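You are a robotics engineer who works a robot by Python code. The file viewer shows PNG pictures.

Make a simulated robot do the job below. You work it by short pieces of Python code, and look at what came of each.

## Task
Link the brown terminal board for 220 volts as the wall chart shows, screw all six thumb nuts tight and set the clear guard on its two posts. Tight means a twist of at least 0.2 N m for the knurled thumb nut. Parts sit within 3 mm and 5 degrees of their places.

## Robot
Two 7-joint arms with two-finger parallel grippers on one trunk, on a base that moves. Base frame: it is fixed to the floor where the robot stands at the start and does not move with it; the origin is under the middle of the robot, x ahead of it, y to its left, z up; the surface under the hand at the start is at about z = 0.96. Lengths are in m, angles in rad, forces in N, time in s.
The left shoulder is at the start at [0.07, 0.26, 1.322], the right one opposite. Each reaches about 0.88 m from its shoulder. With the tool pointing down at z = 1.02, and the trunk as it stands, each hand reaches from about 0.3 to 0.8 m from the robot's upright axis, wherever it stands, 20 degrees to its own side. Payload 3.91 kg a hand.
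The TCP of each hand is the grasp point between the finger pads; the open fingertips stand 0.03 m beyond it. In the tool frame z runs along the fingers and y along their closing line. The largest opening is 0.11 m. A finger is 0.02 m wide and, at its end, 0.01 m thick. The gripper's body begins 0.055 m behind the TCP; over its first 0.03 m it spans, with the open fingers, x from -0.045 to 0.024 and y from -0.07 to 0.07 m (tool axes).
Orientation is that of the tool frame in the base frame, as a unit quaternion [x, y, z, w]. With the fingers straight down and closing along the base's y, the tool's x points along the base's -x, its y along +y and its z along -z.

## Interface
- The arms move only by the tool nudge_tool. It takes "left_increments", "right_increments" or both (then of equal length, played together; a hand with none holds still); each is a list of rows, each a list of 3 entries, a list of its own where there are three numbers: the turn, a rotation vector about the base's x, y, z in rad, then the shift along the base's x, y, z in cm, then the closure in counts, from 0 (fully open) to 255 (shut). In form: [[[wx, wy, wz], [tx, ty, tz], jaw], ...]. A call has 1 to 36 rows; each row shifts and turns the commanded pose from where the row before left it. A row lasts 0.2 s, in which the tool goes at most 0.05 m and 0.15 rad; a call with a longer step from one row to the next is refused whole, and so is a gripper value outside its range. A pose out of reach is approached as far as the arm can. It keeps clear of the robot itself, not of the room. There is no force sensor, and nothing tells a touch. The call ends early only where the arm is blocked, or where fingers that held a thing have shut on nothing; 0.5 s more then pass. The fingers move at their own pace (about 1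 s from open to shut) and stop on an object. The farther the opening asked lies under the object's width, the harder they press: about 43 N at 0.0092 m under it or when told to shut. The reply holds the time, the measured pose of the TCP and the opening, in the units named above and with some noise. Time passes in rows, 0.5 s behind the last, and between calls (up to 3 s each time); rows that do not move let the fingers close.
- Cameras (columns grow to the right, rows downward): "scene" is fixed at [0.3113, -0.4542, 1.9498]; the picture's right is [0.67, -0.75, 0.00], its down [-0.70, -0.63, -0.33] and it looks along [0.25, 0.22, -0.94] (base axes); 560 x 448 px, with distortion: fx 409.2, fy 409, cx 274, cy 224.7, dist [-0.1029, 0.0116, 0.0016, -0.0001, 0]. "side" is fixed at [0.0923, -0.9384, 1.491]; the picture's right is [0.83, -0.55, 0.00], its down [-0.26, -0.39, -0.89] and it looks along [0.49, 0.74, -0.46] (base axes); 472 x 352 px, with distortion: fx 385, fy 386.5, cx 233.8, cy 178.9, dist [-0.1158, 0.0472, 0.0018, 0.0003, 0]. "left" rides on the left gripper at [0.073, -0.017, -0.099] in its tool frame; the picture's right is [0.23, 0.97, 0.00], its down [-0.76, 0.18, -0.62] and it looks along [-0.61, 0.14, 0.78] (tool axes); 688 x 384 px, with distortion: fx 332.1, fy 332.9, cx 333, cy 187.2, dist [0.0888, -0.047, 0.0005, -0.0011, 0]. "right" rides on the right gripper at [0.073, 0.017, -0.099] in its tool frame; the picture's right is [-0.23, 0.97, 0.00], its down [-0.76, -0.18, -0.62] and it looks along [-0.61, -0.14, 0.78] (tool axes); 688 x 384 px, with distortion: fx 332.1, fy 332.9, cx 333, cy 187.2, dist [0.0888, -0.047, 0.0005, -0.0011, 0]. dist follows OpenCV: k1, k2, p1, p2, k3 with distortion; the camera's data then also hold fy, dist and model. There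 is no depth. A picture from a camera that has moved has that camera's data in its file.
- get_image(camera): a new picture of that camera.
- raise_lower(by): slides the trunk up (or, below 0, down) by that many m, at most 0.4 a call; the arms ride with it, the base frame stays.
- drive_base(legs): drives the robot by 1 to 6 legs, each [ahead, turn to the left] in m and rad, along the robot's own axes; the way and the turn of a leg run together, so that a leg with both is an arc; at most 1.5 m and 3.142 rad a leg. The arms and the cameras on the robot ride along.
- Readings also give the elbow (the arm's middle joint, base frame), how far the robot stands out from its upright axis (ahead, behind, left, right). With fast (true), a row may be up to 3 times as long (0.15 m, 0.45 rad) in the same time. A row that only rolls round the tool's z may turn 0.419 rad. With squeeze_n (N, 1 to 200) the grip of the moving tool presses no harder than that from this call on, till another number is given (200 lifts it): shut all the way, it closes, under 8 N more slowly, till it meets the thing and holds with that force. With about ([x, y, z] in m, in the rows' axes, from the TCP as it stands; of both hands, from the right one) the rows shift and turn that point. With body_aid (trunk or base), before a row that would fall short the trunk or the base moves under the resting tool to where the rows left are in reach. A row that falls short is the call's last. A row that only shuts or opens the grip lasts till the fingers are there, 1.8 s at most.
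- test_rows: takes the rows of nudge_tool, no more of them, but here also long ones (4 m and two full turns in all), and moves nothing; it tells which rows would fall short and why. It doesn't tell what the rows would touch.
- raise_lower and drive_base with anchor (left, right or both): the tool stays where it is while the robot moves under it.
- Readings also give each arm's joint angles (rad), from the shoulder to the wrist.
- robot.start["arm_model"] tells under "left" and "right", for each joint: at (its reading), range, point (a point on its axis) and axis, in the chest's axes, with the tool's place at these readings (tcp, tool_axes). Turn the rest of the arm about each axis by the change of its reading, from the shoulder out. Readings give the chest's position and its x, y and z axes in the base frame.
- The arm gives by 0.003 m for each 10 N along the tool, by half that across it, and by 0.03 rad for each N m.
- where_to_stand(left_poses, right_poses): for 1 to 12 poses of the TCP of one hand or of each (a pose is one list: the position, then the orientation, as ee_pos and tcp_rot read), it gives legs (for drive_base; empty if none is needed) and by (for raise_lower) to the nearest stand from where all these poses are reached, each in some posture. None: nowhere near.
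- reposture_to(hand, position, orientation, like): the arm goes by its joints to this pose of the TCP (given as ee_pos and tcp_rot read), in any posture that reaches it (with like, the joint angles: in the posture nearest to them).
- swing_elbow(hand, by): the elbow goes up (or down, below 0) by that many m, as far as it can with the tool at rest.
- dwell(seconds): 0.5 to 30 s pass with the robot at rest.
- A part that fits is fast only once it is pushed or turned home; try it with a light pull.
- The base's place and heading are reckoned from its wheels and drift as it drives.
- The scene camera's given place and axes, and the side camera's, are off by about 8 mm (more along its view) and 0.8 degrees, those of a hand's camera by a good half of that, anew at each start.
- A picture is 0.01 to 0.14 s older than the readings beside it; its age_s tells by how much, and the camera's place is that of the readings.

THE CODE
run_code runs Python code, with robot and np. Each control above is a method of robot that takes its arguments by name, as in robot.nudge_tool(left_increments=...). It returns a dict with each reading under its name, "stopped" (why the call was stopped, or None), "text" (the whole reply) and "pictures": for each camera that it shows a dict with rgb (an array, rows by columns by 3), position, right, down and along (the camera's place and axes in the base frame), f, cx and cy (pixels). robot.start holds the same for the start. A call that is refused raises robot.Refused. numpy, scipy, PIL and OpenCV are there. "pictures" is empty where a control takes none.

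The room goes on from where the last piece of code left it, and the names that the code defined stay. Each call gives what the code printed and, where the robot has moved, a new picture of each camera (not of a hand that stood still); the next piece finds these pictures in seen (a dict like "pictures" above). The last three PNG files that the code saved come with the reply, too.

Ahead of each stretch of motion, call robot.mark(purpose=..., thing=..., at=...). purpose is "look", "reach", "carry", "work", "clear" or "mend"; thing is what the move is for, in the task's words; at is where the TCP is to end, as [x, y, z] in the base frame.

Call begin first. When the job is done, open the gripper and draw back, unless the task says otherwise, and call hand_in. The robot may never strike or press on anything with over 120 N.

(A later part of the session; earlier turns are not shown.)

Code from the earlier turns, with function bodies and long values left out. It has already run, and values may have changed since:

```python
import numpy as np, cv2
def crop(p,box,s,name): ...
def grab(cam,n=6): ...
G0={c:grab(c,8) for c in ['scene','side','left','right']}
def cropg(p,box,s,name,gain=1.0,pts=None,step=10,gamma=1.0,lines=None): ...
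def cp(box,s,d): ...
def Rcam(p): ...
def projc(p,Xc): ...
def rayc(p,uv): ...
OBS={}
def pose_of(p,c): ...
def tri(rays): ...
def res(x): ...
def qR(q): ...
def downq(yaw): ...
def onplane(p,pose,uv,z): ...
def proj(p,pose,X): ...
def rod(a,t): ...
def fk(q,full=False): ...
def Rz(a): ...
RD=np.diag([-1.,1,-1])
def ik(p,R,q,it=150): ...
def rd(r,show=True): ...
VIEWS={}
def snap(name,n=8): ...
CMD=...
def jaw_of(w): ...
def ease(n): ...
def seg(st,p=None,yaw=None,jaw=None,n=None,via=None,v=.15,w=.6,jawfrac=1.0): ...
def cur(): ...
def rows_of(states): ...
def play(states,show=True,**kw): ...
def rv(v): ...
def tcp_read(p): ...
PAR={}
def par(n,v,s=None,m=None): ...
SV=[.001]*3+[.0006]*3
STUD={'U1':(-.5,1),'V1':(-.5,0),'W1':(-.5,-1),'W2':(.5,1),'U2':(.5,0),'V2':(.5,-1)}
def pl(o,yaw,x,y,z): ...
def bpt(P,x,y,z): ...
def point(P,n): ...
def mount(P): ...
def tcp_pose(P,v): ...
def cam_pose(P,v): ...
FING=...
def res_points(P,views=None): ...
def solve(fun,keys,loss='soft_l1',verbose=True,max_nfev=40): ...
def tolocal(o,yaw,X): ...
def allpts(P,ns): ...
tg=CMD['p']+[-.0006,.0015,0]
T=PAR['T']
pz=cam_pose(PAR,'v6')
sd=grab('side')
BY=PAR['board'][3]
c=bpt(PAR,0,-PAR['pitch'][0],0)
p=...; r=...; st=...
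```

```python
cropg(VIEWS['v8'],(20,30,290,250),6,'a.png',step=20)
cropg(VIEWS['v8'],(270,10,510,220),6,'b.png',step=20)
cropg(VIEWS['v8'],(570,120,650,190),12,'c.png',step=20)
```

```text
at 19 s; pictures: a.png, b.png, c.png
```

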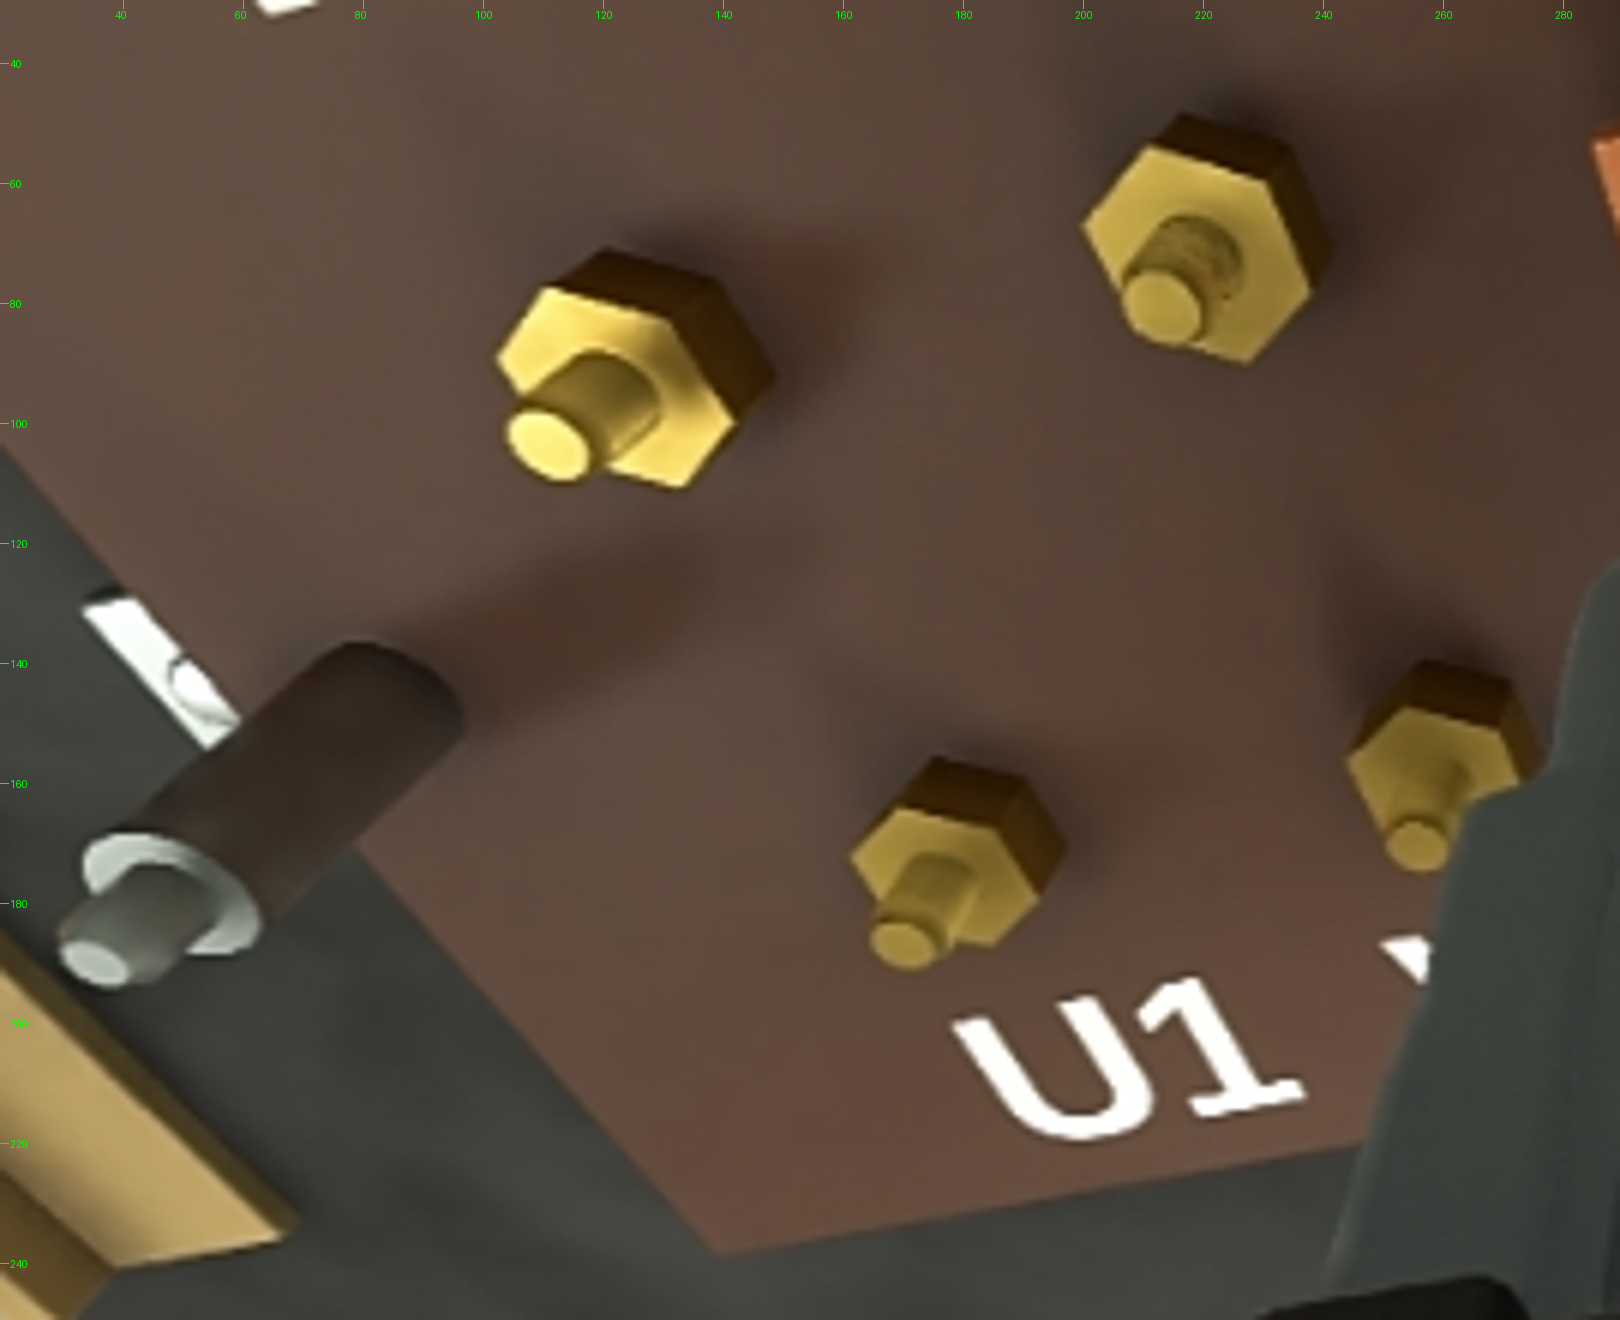

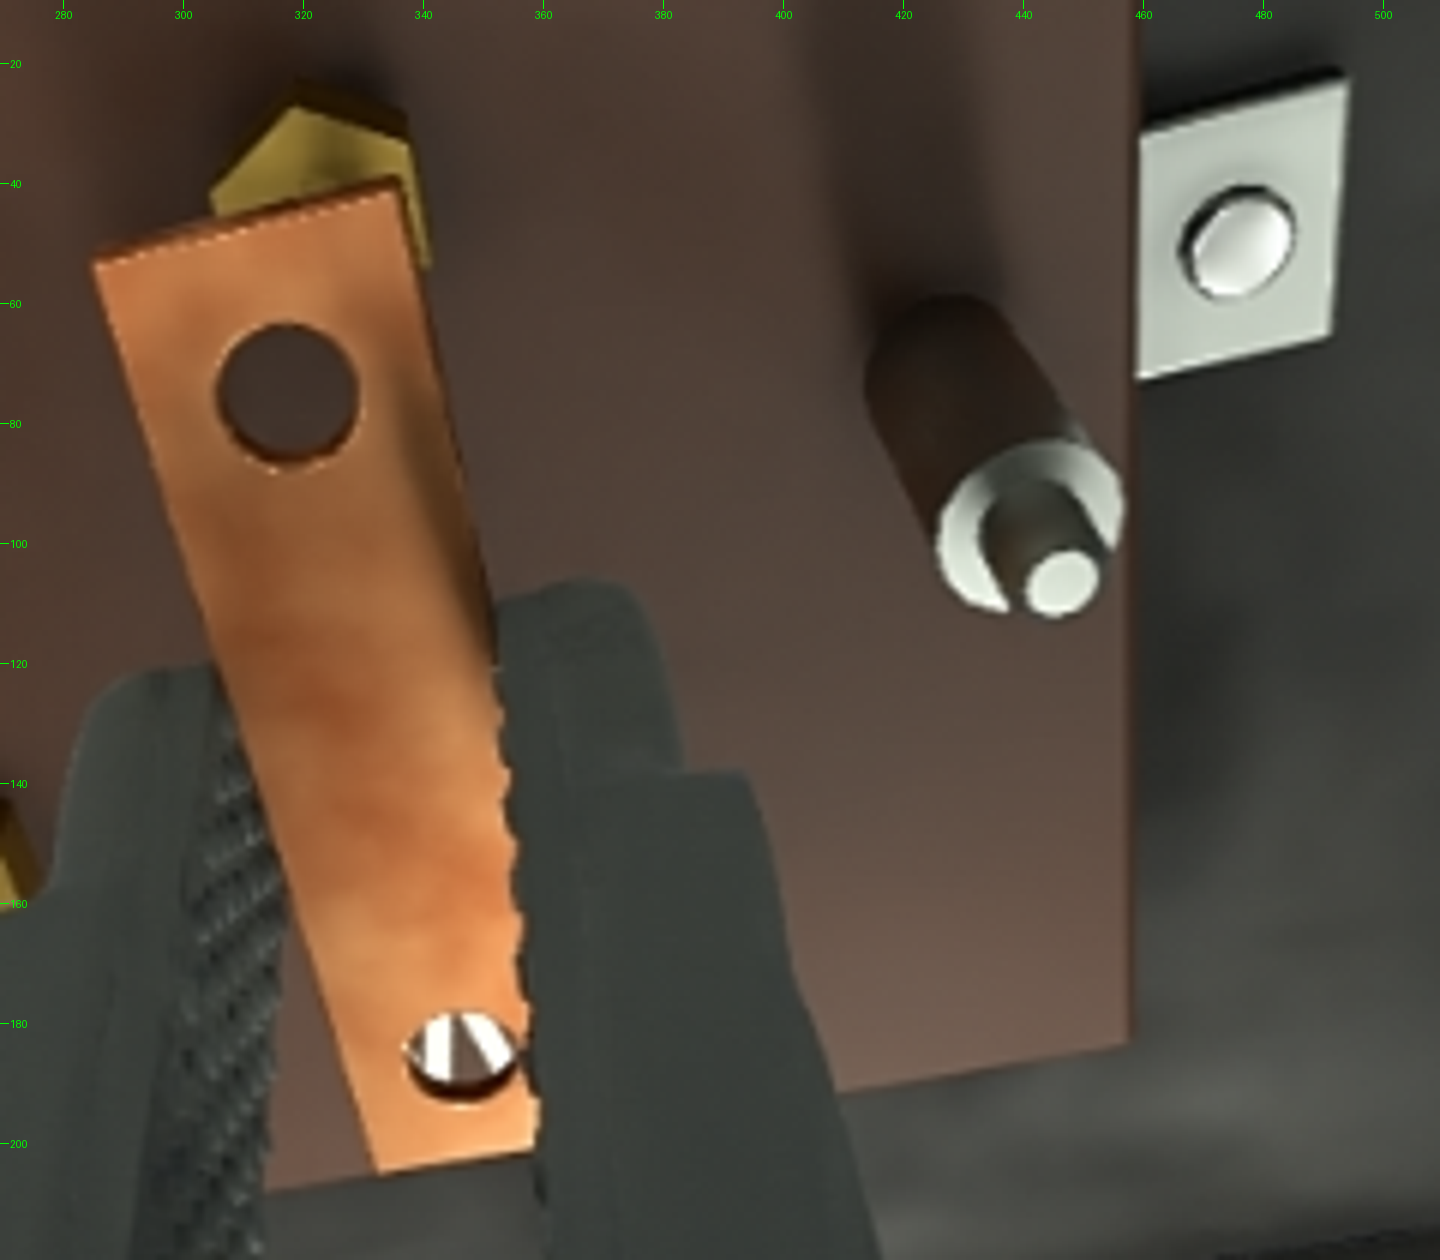

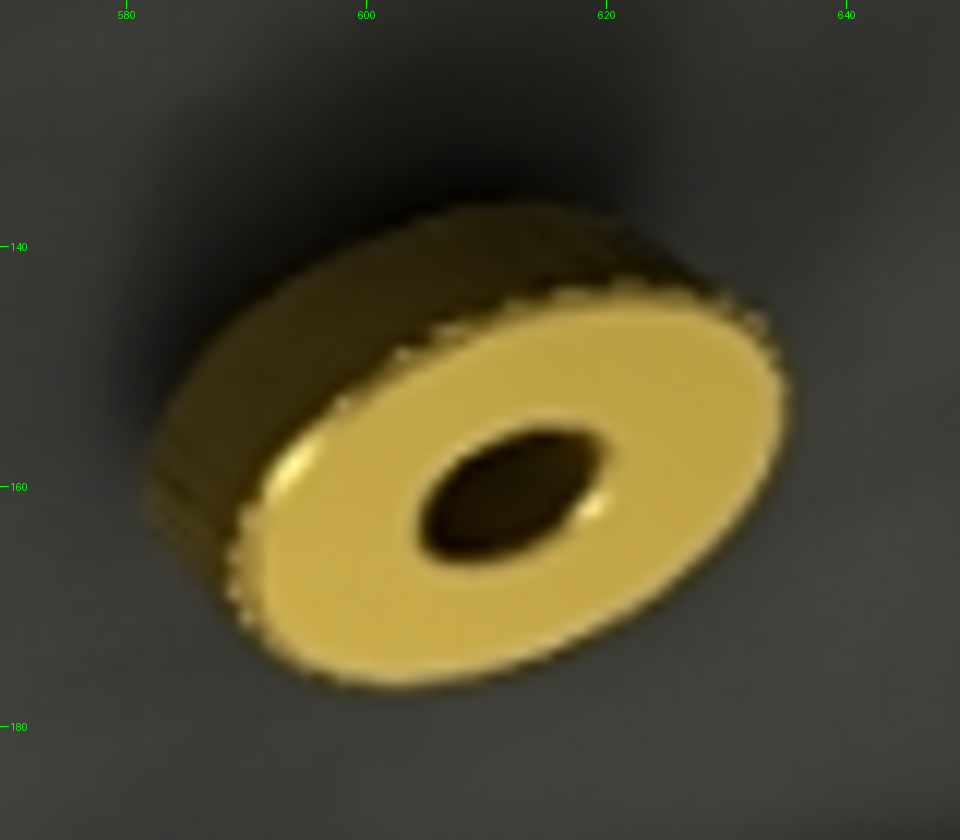

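```python
_point0=point
def point(P,n):
    if n[:2] in STUD and n[2:3] in('v','b'):
        a,b=STUD[n[:2]];t=int(n[3])*np.pi/3;r=P['rhex'][0]
        return bpt(P,a*P['pitch'][0]+r*np.cos(t),b*P['pitch'][0]+r*np.sin(t),P['hhex'][0] if n[2]=='v' else 0)
    return _point0(P,n)
par('rhex',.011)
OBS['v8']={**cp((20,30),6,dict(W2=(548,446),U2=(1162,308),U1=(904,943),V1=(1416,846),U2v0=(1149,145),U2v5=(1267,181),U2v4=(1313,292),U2v3=(1246,364),U2v1=(1082,226),
 W2v0=(545,287),W2v5=(667,319),W2v4=(737,423),W2v3=(683,489),W2v1=(495,359),U1v0=(896,807),U1v5=(992,825),U1v4=(1038,895),U1v3=(992,946),U1v1=(849,858),V1v0=(1406,707),V1v5=(1496,728),V1v1=(1346,763),
 U2b0=(1181,112),W2b0=(606,247),W2b4=(778,378),U1b0=(935,754),U1b4=(1068,846),PL=(95,963),Bnl=(719,1256),Tnr=(285,1238))),
 **cp((270,10),6,dict(PR=(1062,583),V2v0=(298,106),V2v5=(408,146),V2v1=(208,194),Bnr=(1127,1044),BrR=(1241,247))),**cp((570,120),12,dict(N6=(513,497)))}
OBS['v7']=cp((130,0),3,dict(LBm=(320,247),LCm=(37,291),LCp=(236,557),Tfl=(193,620),Tnl=(824,474)))
par('fing',[0,0,0],[.0004,.0003,.001])
def fingres(P):
    f=P['fing'];X=np.array([g[0] for g in FING]);X=X+np.c_[np.sign(X[:,0])*f[0],np.sign(X[:,1])*f[1],0*X[:,0]+f[2]]
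    return ((proj(G0['right'],mount(P),X)-np.array([g[1] for g in FING]))/.7).ravel()
def res_points(P,views=None):
    out=[np.zeros(0)];X={}
    for v in (views or OBS):
        if v not in VIEWS or v not in OBS: continue
        for n in OBS[v]:
            if n not in X: X[n]=point(P,n)
        out.append(((proj(VIEWS[v],cam_pose(P,v),np.array([X[n] for n in OBS[v]]))-np.array(list(OBS[v].values())))/.25).ravel())
    if views is None: out.append(fingres(P))
    return np.concatenate(out)
s,SD=solve(res_points,list(PAR))
print(fingres(PAR))
```

```text
rms 0.8230174740582508 550
mount [-1.01 -6.   -2.82  0.56  1.36 -1.28] +- [0.96 1.28 1.42 0.22 0.63 0.98]
odo [ 1.44  0.29 -3.24] +- [0.94 0.96 1.17]
c_scene [ -7.17 -12.71   3.27   1.22  -1.64  -6.01] +- [3.09 2.52 2.01 2.62 3.25 1.67]
c_side [-2.67  0.97 -4.11 -5.25  3.57  6.08] +- [1.38 1.94 1.66 1.69 1.66 1.63]
c_left [-4.37  3.3   0.29  1.25  3.29 17.78] +- [2.69 3.1  2.35 1.57 1.58 1.39]
c_v0 [-1.4  -0.12  0.03 -0.03 -0.09  0.14] +- [0.91 0.86 0.96 0.59 0.59 0.38]
c_v1 [ 0.52  0.14 -0.26  0.19  0.38 -0.21] +- [0.83 0.86 0.66 0.48 0.43 0.43]
c_v2 [-0.11 -0.03  0.15 -0.47 -0.03 -0.11] +- [0.91 0.89 0.74 0.31 0.29 0.35]
c_v3 [-0.06  0.44 -0.39  0.54  0.28 -0.88] +- [0.97 1.   0.84 0.3  0.27 0.37]
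board [ 509.7  -296.29  978.51 -134.46] +- [0.4  0.37 1.24 1.8 ]
pitch [55.97] +- [0.1]
bdim [ 84.1  124.05] +- [0.17 0.22]
hstud [21.69] +- [0.17]
hhex [10.23] +- [0.14]
post [107.05  44.07  34.82] +- [0.18 0.2  0.35]
br [137.1  -12.72] +- [0.24 0.3 ]
LA [ 492.26  -52.36 1382.89] +- [0.32 0.41 2.44]
LB [ 531.98  -57.08 1437.64] +- [0.35 0.4  3.42]
LC [ 575.23  -67.92 1487.95] +- [0.37 0.4  2.73]
zl [977.61] +- [1.22]
zn [973.74] +- [1.25]
N1 [633.83 -50.65] +- [0.52 0.49]
N2 [679.91 -86.03] +- [0.58 0.53]
N3 [745.58 -86.61] +- [0.69 0.62]
N4 [ 538.2  -527.28] +- [0.78 0.66]
N5 [ 580.66 -567.05] +- [0.86 0.73]
N6 [ 389.68 -504.62] +- [0.75 0.63]
T [ 532.    -57.2   963.57 -132.75   69.8    44.95] +- [0.35 0.43 1.25 1.97 0.15 0.11]
G [ 711.8  -514.09  962.36 -145.47   44.81  119.98   22.94] +- [0.86 0.74 1.35 2.12 0.2  0.26 0.44]
c_v4 [ 0.04 -0.32 -0.13 -0.49 -0.11  0.51] +- [0.98 0.97 0.84 0.3  0.27 0.36]
c_v5 [ 0.3  -0.09 -0.05 -0.26  0.3   0.2 ] +- [1.01 0.94 0.81 0.3  0.27 0.34]
c_v6 [-0.15  0.23  0.35 -0.36 -0.41  0.3 ] +- [0.98 0.92 0.86 0.3  0.28 0.35]
c_v7 [ 0.06  0.41 -0.22  0.32 -0.13  0.76] +- [0.97 0.99 0.86 0.3  0.27 0.35]
c_v8 [ 0.13 -0.16  0.26  0.54 -0.27 -1.15] +- [0.8  0.88 0.7  0.58 0.41 0.33]
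rhex [9.6] +- [0.04]
fing [0.17 0.52 0.11] +- [0.15 0.21 0.96]
[-0.2456  0.9077  0.0966 -0.8912  0.0499 -0.0447  0.5979  1.8557 -0.8599  0.1333 -0.6931 -0.2643  0.3113 -0.5361]
at 19 s; pictures: none, as the robot has not moved
```

```python
def yaw_of(R): M=R@RD.T;return np.arctan2(M[1,0],M[0,0])
def cmpv(v):
    p=VIEWS[v];c=p['cmd'];o,R=tcp_pose(PAR,v)
    print(v,'r1',((p['rd']['right_ee_pos']-c[0])*1e3).round(1),'r2',((p['tcp2'][0]-c[0])*1e3).round(1),'fit',((o-c[0])*1e3).round(1),'dyaw mrad %.1f'%(1e3*((yaw_of(R)-c[1]+np.pi)%(2*np.pi)-np.pi)),'lean',(-R[:2,2]*1e3).round(1))
for v in ['v2','v3','v4','v5','v6','v7','v8']:cmpv(v)
LK=np.array([[.028,0,0],[-.028,0,0],[.0385,-.0098,0],[.0385,.0098,0],[-.0385,-.0098,0]])
hl=np.array(list(cp((270,10),6,dict(a=(287,397),b=(462,1057),c=(94,267),d=(399,190),e=(378,1173))).values()))
par('HL',[0,0,.03,0,0,0],[1,1,1,.02,.05,1])
def heldpts(P,X,k='HL'): h=P[k];return h[:3]+X@rv(h[3:6]).T
s,SD=solve(lambda P:((proj(G0['right'],mount(P),heldpts(P,LK))-hl)/np.array([.25,.25,.5,.5,.5])[:,None]).ravel(),['HL'])
def inboard(X): b=PAR['board'];return (np.atleast_2d(X)-b[:3])@Rz(b[3])
o,R=tcp_pose(PAR,'v8');print(inboard(o+heldpts(PAR,LK[:2])@R.T)*1e3)
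o,R=tcp_pose(PAR,'v6');print((o+heldpts(PAR,LK[:2])@R.T)*1e3)
```

```text
v2 r1 [0.6 0.2 0. ] r2 [1.6 0.4 0.7] fit [0.6 0.3 0.2] dyaw mrad 3.7 lean [-1.7  2.2]
v3 r1 [-0.8  2.1 -0.6] r2 [-0.8  1.5 -1.1] fit [-0.3  2.1 -1.7] dyaw mrad -4.3 lean [-4.   0.8]
v4 r1 [ 0.8 -0.7 -0.3] r2 [ 1.5  0.8 -0.3] fit [ 0.7 -0.1  0.2] dyaw mrad -5.4 lean [-3.8 -0.2]
v5 r1 [ 0.5 -1.6  3.8] r2 [ 1.5 -0.8  4.5] fit [ 0.7 -0.9  4.3] dyaw mrad -5.8 lean [-11.6   3.3]
v6 r1 [2.5 0.2 4.2] r2 [ 2.2 -0.4  4.1] fit [ 2.  -0.5  4.5] dyaw mrad 1.8 lean [-7.1  6.3]
v7 r1 [ 1.2 -1.8  1.7] r2 [0.5 0.2 1. ] fit [ 1.2 -0.9  2.1] dyaw mrad 1.9 lean [2.9 1.9]
v8 r1 [ 1.3 -0.   1.6] r2 [ 2.1 -0.9  2.1] fit [ 2.3 -0.7  0.7] dyaw mrad -2.9 lean [-0.6 -0.4]
rms 0.30960533131865287 16
HL [ -0.5   -0.15  28.78   6.6  -10.5   -0.24] +- [ 0.43  0.15  0.95 17.74 13.99  2.81]
[[ 30.8894 -55.7256  55.1124]
 [-25.1078 -55.7084  55.6725]]
[[489.2921 -79.2672 977.0176]
 [499.3787 -24.184  977.3318]]
at 19 s; pictures: none, as the robot has not moved
```

```python
BY=PAR['board'][3]
d=Rz(BY)@[-.0026,-.0003,-.027]
tg=CMD['p']+d
r=play(seg(cur(),tg,via=[tg+[0,0,.012]],n=4))
def newview(n):
    p=snap(n);par('c_'+n,np.zeros(6),SV);tcp_read(p);return p
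p=newview('v9')
from scipy.ndimage import map_coordinates, gaussian_filter
par('rst',.0032);par('rpin',.00245);par('rpost',.007);par('rn',.0135);par('rnh',.0045);par('ldim',[.0385,.0098,.0048])
def circ(c,r,n):
    t=(np.arange(n)+.5)*2*np.pi/n;N=np.c_[np.cos(t),np.sin(t),0*t];return c+r*N,N
def poly(V,n,m=.15):
    V=np.array(V);Ps=[];Ns=[]
    for i in range(len(V)):
        a,b=V[i],V[(i+1)%len(V)];k=n[i%len(n)];mm=m[i%len(m)] if hasattr(m,'__len__') else m
        s=np.linspace(mm,1-mm,k)[:,None];d=(b-a)/np.linalg.norm(b-a)
        Ps.append(a+s*(b-a));Ns.append(np.tile([d[1],-d[0],0],(k,1)))
    return np.vstack(Ps),np.vstack(Ns)
def linkshape(P):
    a,b,rh=P['ldim'];h=P['pitch'][0]/2
    X,N=poly([[a,-b,0],[a,b,0],[-a,b,0],[-a,-b,0]],[6,20],[.12,.04])
    for s in(1,-1):
        x,n=circ(np.array([s*h,0,0]),rh,16);X=np.vstack([X,x]);N=np.vstack([N,-n])
    return X,N
LBL={}
def curve(P,n,v=None):
    k,a=n.split(':')
    if k=='st': return circ(point(P,a),P['rst'][0],12)
    if k=='hex': return poly([point(P,a+'v%d'%i) for i in range(6)],[3],.22)
    if k=='pin': return circ(point(P,a),P['rpin'][0],12)
    if k=='sh': return circ(point(P,a+'s'),P['rpost'][0],20)
    if k=='nut': return circ(point(P,a),P['rn'][0],32)
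    if k=='nuth': X,N=circ(point(P,a),P['rnh'][0],16);return X,-N
    if k=='link':
        L=P['L'+a];X,N=linkshape(P);Z=Rz(L[2]);return X@Z.T+[L[0],L[1],P['zl'][0]],N@Z.T
    if k=='blink':
        L=P['BL'+a];X,N=linkshape(P);X,N=X[:52],N[:52];Z=Rz(L[2]+P['board'][3]);return X@Z.T+bpt(P,L[0],L[1],P['hlink'][0]),N@Z.T
    if k=='hlink':
        X,N=linkshape(P);o,R=tcp_pose(P,v);h=P[a];Q=R@rv(h[3:6]);return o+R@h[:3]+X@Q.T,N@Q.T
    if k=='lbl':
        X,N=LBL[a];b=P['board'];Z=Rz(b[3]);e=P['lb'+a];return (X+[e[0],e[1],0])@Z.T+b[:3],N@Z.T
    return CURVES[k](P,a,v)
CURVES={}
def cls(c,k):
    r,g,b=c[...,0]+1e-3,c[...,1],c[...,2]
    if k in('st','hex','nut','nuth','hnut','hnuth','bnut'): return (r>70)&(g/r>.68)&(b/r<.68)
    if k in('link','blink','hlink'): return (r>90)&(g/r<.85)&(g/r>.45)&(b/r<.62)
    if k in('pin','sh'): return (g>85)&(b/r>.85)
    if k=='lbl': return (g>150)&(b/r>.75)
    if k in('knob','hknob'): return (r>90)&(g/r<.45)
    return np.ones(r.shape,bool)
def samp(img,uv):
    return np.stack([map_coordinates(img[...,c],[uv[...,1],uv[...,0]],order=3 ,mode='nearest',prefilter=False) for c in range(3)],-1)
def gripmask(w):
    m=np.zeros((384,688),np.uint8)
    cv2.fillPoly(m,[np.array([[0,384],[0,300],[60,272],[110,266],[135,271],[575,201],[590,190],[640,188],[688,235],[688,384]],np.int32)],1)
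    for s in(1,-1):
        for z0,z1,th in[(.0305,-.055,.0108),(.006,-.055,.0145)]:
            X=np.array([[a*.0105,s*(w/2+t),z] for a in(1,-1) for t in(0,th) for z in(z0,z1)])
            cv2.fillConvexPoly(m,cv2.convexHull(np.round(proj(G0['right'],mount(PAR),X)).astype(np.int32)),1)
    return m
def hullmask(m,p,pose,X):
    Xc=(X-pose[0])@pose[1]
    if (Xc[:,2]<.02).any() or (np.abs(Xc[:,:2]/Xc[:,2:])>1.5).any(): return
    cv2.fillConvexPoly(m,cv2.convexHull(np.round(projc(p,Xc)).astype(np.int32)),1)
def cyl(c,r,z0,z1): return np.vstack([circ(np.r_[c[:2],z],r,16)[0] for z in(z0,z1)])
EDG={}
def detect(v,names,W=4,occl=()):
    p=VIEWS[v];pose=cam_pose(PAR,v);img=p['rgbf'];out={}
    base=gripmask(p['rd']['right_width']) if p['cam']=='right' else np.zeros(img.shape[:2],np.uint8)
    occ=[(base,None)]
    def add(X,own):
        m=np.zeros_like(base);hullmask(m,p,pose,X);occ.append((m,own))
    zb=PAR['board'][2]
    for a in STUD: add(cyl(point(PAR,a),.004,zb+PAR['hhex'][0],zb+PAR['hstud'][0]),lambda n:n[:3] not in('hex','bli','lbl'))
    for a in('PL','PR'):
        add(cyl(point(PAR,a),.007,zb,zb+PAR['post'][2]),lambda n,a=a:n.endswith(a) or n[0]=='h' and n[:3]!='hex')
        add(cyl(point(PAR,a),.004,zb+PAR['post'][2],zb+PAR['post'][1]),lambda n,a=a:n=='pin:'+a or n[0]=='h' and n[:3]!='hex')
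    for X,own in occl: add(X,own)
    occ=[(cv2.dilate(m,np.ones((5,5),np.uint8)),o) for m,o in occ]
    for n in names:
        X,N=curve(PAR,n,v);Xc=(X-pose[0])@pose[1]
        if (Xc[:,2]<.03).any(): continue
        u=projc(p,Xc);T=np.cross([0,0,1.],N);t=proj(p,pose,X+1e-4*T)-u;nn=np.c_[t[:,1],-t[:,0]];nn/=np.linalg.norm(nn,axis=1)[:,None]
        nn*=np.sign(((proj(p,pose,X+1e-4*N)-u)*nn).sum(1))[:,None]
        ok=(u[:,0]>4)&(u[:,0]<img.shape[1]-5)&(u[:,1]>4)&(u[:,1]<img.shape[0]-5)&(np.abs(Xc[:,:2]/Xc[:,2:]).max(1)<1.2)
        if not ok.any(): continue
        ui=np.clip(np.round(u).astype(int),0,[img.shape[1]-1,img.shape[0]-1])
        for m,own in occ:
            if own is None or not own(n): ok&=m[ui[:,1],ui[:,0]]==0
        ss=np.arange(-W-3,W+3.01,.2)
        C=sum(samp(img,u[:,None]+ss[None,:,None]*nn[:,None]+o*np.c_[-nn[:,1],nn[:,0]][:,None]) for o in(-.7,0,.7))/3
        I=C@([.6,.4,0] if 'knob' not in n else [1,0,0]);g=-np.gradient(I,ss,axis=1);k=n.split(':')[0]
        ins=np.roll(cls(C,k),9,axis=1)
        sc=g*ins*(np.abs(ss)<=W)*np.exp(-.5*(ss/(W*1.2))**2)
        j=np.clip(sc.argmax(1),2,len(ss)-3);ii=np.arange(len(u))
        for _ in range(3): j=np.clip(j+np.where(g[ii,j+1]>g[ii,j],1,np.where(g[ii,j-1]>g[ii,j],-1,0)),2,len(ss)-3)
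        a,b,c=g[ii,j-1],g[ii,j],g[ii,j+1]
        ok&=(sc.max(1)>(10 if 'guard' not in k else 2.5))&(b>=a)&(b>=c)&(np.abs(ss[j])<W)
        s0=ss[j]+.1*(a-c)/np.minimum(a-2*b+c,-1e-9)
        if ok.sum()>=4: out[n]=(np.where(ok)[0],(u+s0[:,None]*nn)[ok],nn[ok])
    EDG[v]=out;return out
def res_edges(P,views,sig=.3):
    out=[np.zeros(0)];cache={}
    for v in views:
        if not EDG.get(v): continue
        Xs=[]
        for n,(i,u,nn) in EDG[v].items():
            if n[0]=='h' and n[:3]!='hex': X=curve(P,n,v)[0]
            else:
                if n not in cache: cache[n]=curve(P,n,v)[0]
                X=cache[n]
            Xs.append(X[i])
        E=list(EDG[v].values())
        out.append(((proj(VIEWS[v],cam_pose(P,v),np.vstack(Xs))-np.vstack([e[1] for e in E]))*np.vstack([e[2] for e in E])).sum(1)/sig)
    return np.concatenate(out)
def heldocc(v,k):
    X=curve(PAR,'hlink:'+k,v)[0];a,b,_=PAR['ldim'];o,R=tcp_pose(PAR,v)
    X=o+heldpts(PAR,np.array([[i*a,j*b,z] for i in(1,-1) for j in(1,-1) for z in(0,.002)]),k)@R.T
    return [(X,lambda n:n.startswith('hlink'))]
def localize(v,names,keys=(),occl=lambda v:(),Ws=(5,3,1.5),verbose=False):
    for W in Ws:
        detect(v,names,W,occl(v))
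        s,SD=solve(lambda P:res_edges(P,[v],.3*max(1,W/1.5)),['c_'+v]+list(keys),loss='cauchy',verbose=False)
    print(v,'n',len(s.fun),'med',np.median(np.abs(s.fun))*.3,{k:(PAR[k]*1e3).round(2).tolist() for k in ['c_'+v]+list(keys)})
def showfit(v,box,sc,name,**kw):
    cropg(VIEWS[v],box,sc,name,pts=np.vstack([e[1] for e in EDG[v].values()]),step=50,**kw)
BOARDF=[k+':'+a for k in('st','hex') for a in STUD]+[k+':'+a for k in('pin','sh') for a in('PL','PR')]
for v in ['v8','v9']:
    localize(v,BOARDF+['hlink:HL'],['HL'],lambda v:heldocc(v,'HL'));cmpv(v)
    o,R=tcp_pose(PAR,v);print(inboard(o+heldpts(PAR,LK[:2])@R.T)*1e3)
showfit('v9',(0,0,560,260),2.8,'a.png')
```

```text
t 19.8 stop None pos [0.5002, -0.3519, 1.034] yaw 172.20 lean [-0.0001 -0.002 ] w 0.019 
   q [1.7, 1.243, -2.149, 2.072, -1.145, -0.176, -0.401] chest [0.0284, 0.0039, 1.3983]
   cmd [ 0.5007 -0.3513  1.035 ] 172.43 255  err mm [-0.5 -0.6 -1. ]
v8 n 212 med 0.13779476784694494 {'c_v8': [-0.06, -0.6, -0.18, 0.48, -0.21, -1.16], 'HL': [-0.51, -0.12, 28.93, 2.01, -23.55, -5.73]}
v8 r1 [ 1.3 -0.   1.6] r2 [ 2.1 -0.9  2.1] fit [ 2.2 -0.7  0.7] dyaw mrad -3.3 lean [-1.  -0.2]
[[ 30.8145 -55.5693  54.5927]
 [-25.1706 -55.8347  55.8574]]
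v9 n 188 med 0.16371752401773612 {'c_v9': [0.09, -1.03, -0.96, 0.55, 0.12, -0.13], 'HL': [-0.06, 0.04, 27.9, -6.87, -10.0, -4.01]}
v9 r1 [-0.5 -0.6 -1. ] r2 [ 1.2  0.5 -1.2] fit [ 0.9  0.1 -1.2] dyaw mrad -4.2 lean [-1.4 -1.9]
[[ 27.3161 -55.4907  27.1073]
 [-28.6815 -55.6073  27.6066]]
at 20 s; pictures: scene, right, side, a.png
```

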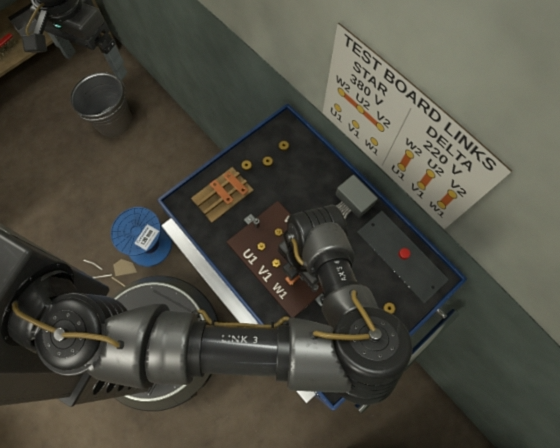

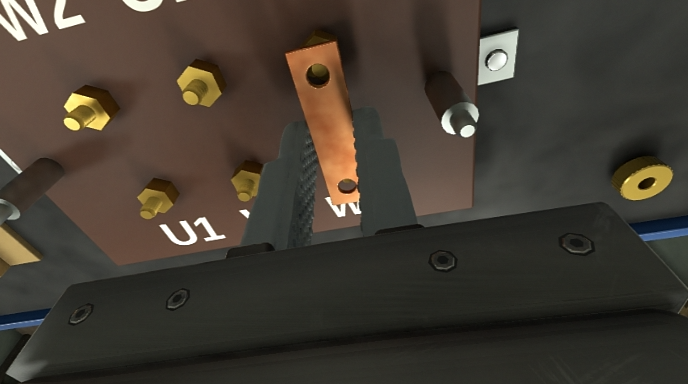

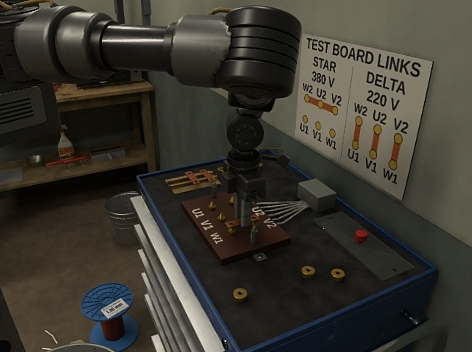

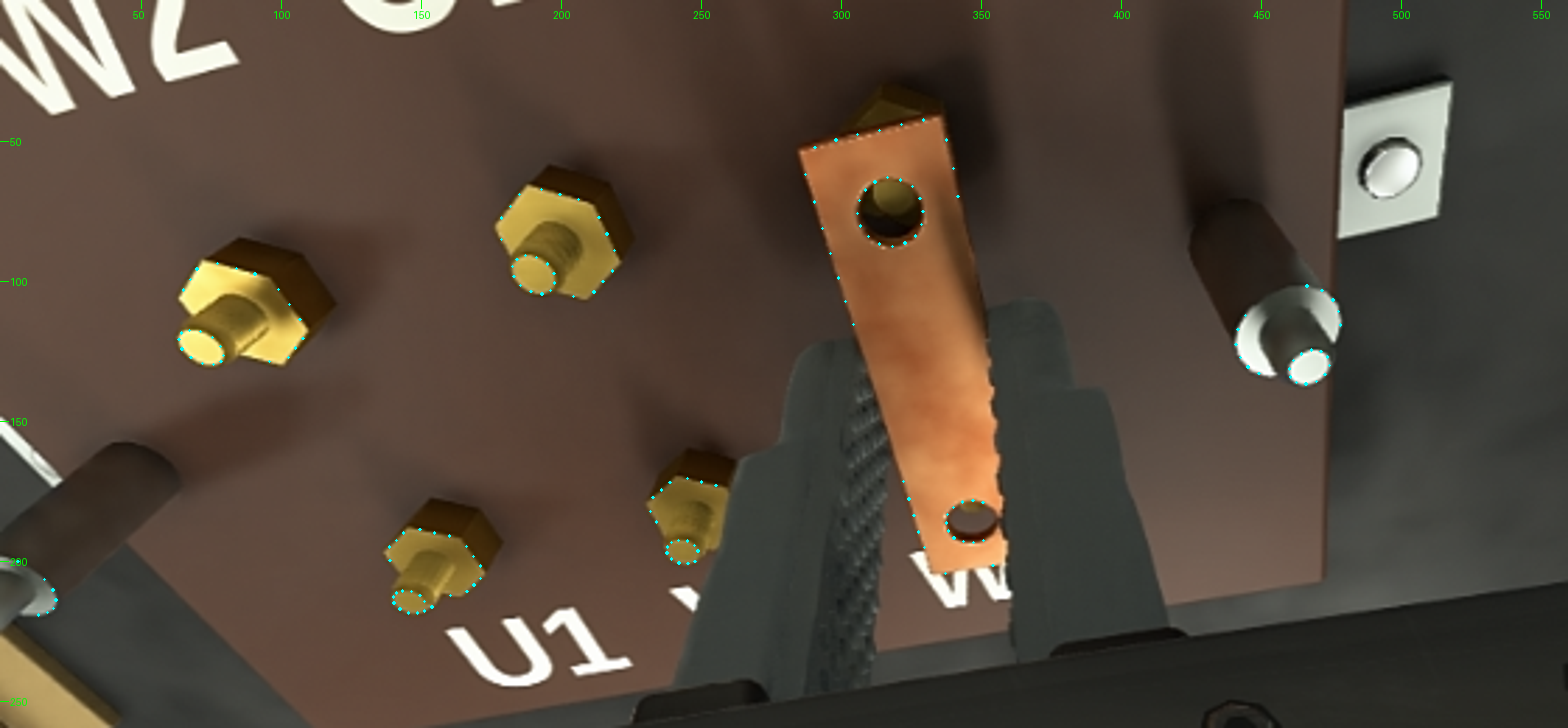

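```python
tg=CMD['p']+Rz(BY)@[.0004,-.0003,-.0148]
r=play(seg(cur(),tg,via=[tg+[0,0,.012]],n=4))
p=newview('v10')
for v in ['v10']:
    localize(v,BOARDF+['hlink:HL'],['HL'],lambda v:heldocc(v,'HL'));cmpv(v)
    o,R=tcp_pose(PAR,v);print(inboard(o+heldpts(PAR,LK[:2])@R.T)*1e3)
showfit('v10',(140,0,520,240),4,'a.png')
```

```text
t 20.8 stop None pos [0.5014, -0.353, 1.0196] yaw 172.20 lean [ 0.002  -0.0001] w 0.019 
   q [1.66, 1.23, -2.154, 2.047, -1.107, -0.195, -0.421] chest [0.0286, 0.0043, 1.3984]
   cmd [ 0.501  -0.3517  1.0202] 172.43 255  err mm [ 0.4 -1.3 -0.6]
v10 n 176 med 0.16727220077349414 {'c_v10': [-0.15, -2.37, 0.22, 0.61, 0.92, 0.09], 'HL': [0.3, 0.18, 27.08, 0.01, -0.62, -1.13]}
v10 r1 [ 0.4 -1.3 -0.6] r2 [-0.1 -0.1 -0.3] fit [ 0.7  0.2 -0.3] dyaw mrad -3.7 lean [-1.1 -0.1]
[[ 27.8725 -55.95    14.2784]
 [-28.1275 -55.933   14.253 ]]
at 21 s; pictures: scene, right, side, a.png
```

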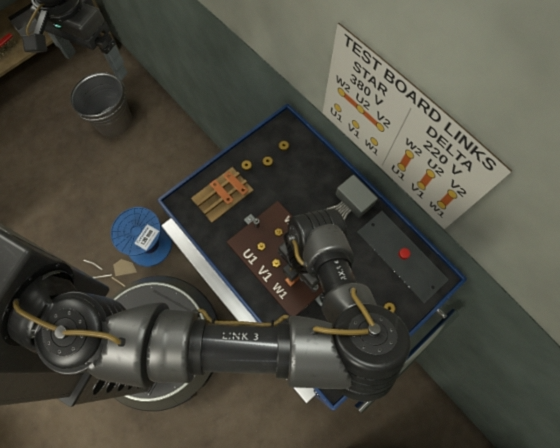

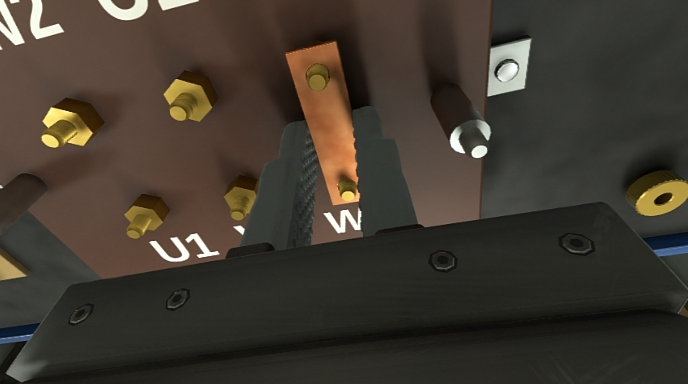

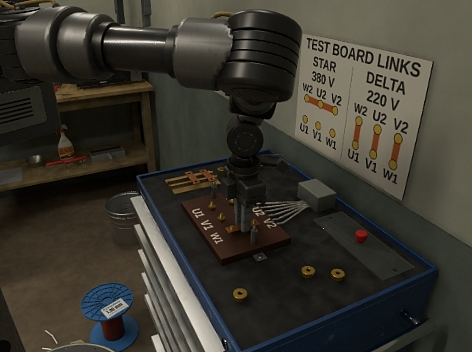

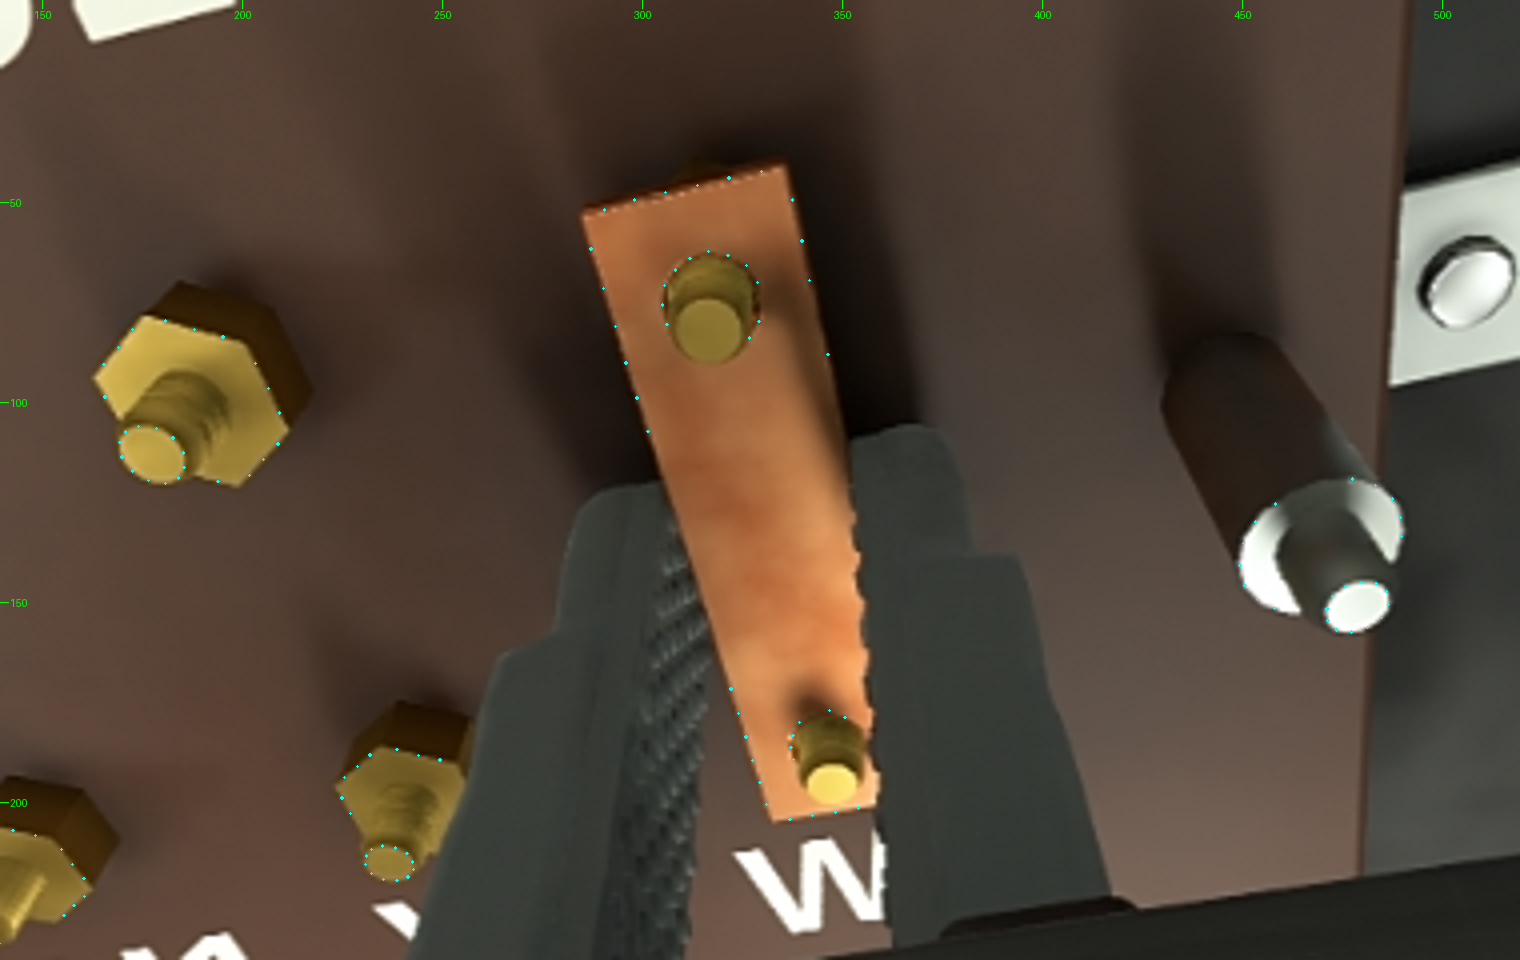

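```python
tg=CMD['p']+[0,0,-.0015]
r=play([(tg,CMD['yaw'],255)],show=False)
robot.mark(purpose='clear',thing='first copper link',at=tg.tolist())
r=play([(tg,CMD['yaw'],jaw_of(.029))])
p=newview('v11')
cropg(p,(140,0,520,240),2.5,'a.png',step=50)
g=np.array([.5320,-.0577,1.0035])
robot.mark(purpose='reach',thing='second copper link',at=g.tolist())
c0=CMD['p']
st=seg(cur(),[g[0],g[1],1.020],yaw=np.radians(82.5),via=[[c0[0],c0[1],1.10],[c0[0],c0[1]+.02,1.13],[g[0],g[1]-.02,1.13],[g[0],g[1],1.09]],v=.14)
print(np.array([s[0] for s in st]))
tx=robot.test_rows(right_increments=rows_of(st))['text'];print(tx)
if tx.startswith('every'):
    r=play(st);p=newview('v12')
    localize('v12',['link:B','link:C','nut:N1','nuth:N1','nut:N2','nuth:N2']);cmpv('v12')
    showfit('v12',(0,0,520,260),3,'b.png')
    T=PAR['T'];o,R=tcp_pose(PAR,'v12');print(tolocal(T,T[3],o+np.array([[a*.01,b*.0145,.03] for b in(1,-1) for a in(1,-1)])@R.T))
```

```text
t 21.9 stop None pos [0.502, -0.3515, 1.0183] yaw 172.20 lean [ 0.0019 -0.0021] w 0.0288 
   q [1.655, 1.23, -2.154, 2.044, -1.101, -0.197, -0.424] chest [0.0294, 0.0025, 1.3978]
   cmd [ 0.501  -0.3517  1.0187] 172.43 187.77272727272725  err mm [ 1.   0.2 -0.4]
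[[ 0.501  -0.3514  1.0308]
 [ 0.5012 -0.3494  1.0484]
 [ 0.5019 -0.3411  1.0696]
 [ 0.5038 -0.3217  1.0886]
 [ 0.5068 -0.2934  1.1014]
 [ 0.5104 -0.2603  1.1088]
 [ 0.5143 -0.2248  1.112 ]
 [ 0.5183 -0.1886  1.1115]
 [ 0.5222 -0.1532  1.1076]
 [ 0.5258 -0.1202  1.0999]
 [ 0.5288 -0.0917  1.0876]
 [ 0.5309 -0.071   1.0699]
 [ 0.5318 -0.0608  1.0496]
 [ 0.532  -0.058   1.0321]
 [ 0.532  -0.0577  1.02  ]]
every row is in reach
t 25.6 stop None pos [0.5333, -0.0574, 1.02] yaw 82.46 lean [0.0002 0.0028] w 0.0288 
   q [1.552, 0.433, -1.984, 1.847, -1.171, -0.127, 1.775] chest [0.0287, 0.0033, 1.4011]
   cmd [ 0.532  -0.0577  1.02  ] 82.50 187.77272727272725  err mm [1.3 0.3 0. ]
v12 n 223 med 0.3750569779688938 {'c_v12': [0.17, -2.86, -0.06, -0.51, -0.29, -0.24]}
v12 r1 [1.3 0.3 0. ] r2 [0.1 1.4 1.3] fit [0.2 0.6 0.4] dyaw mrad -0.1 lean [-2.1  2. ]
[[-0.0142 -0.01    0.9904]
 [-0.0143  0.01    0.9903]
 [ 0.0148 -0.0099  0.9904]
 [ 0.0147  0.0101  0.9904]]
at 26 s; pictures: scene, right, side, a.png, b.png
```

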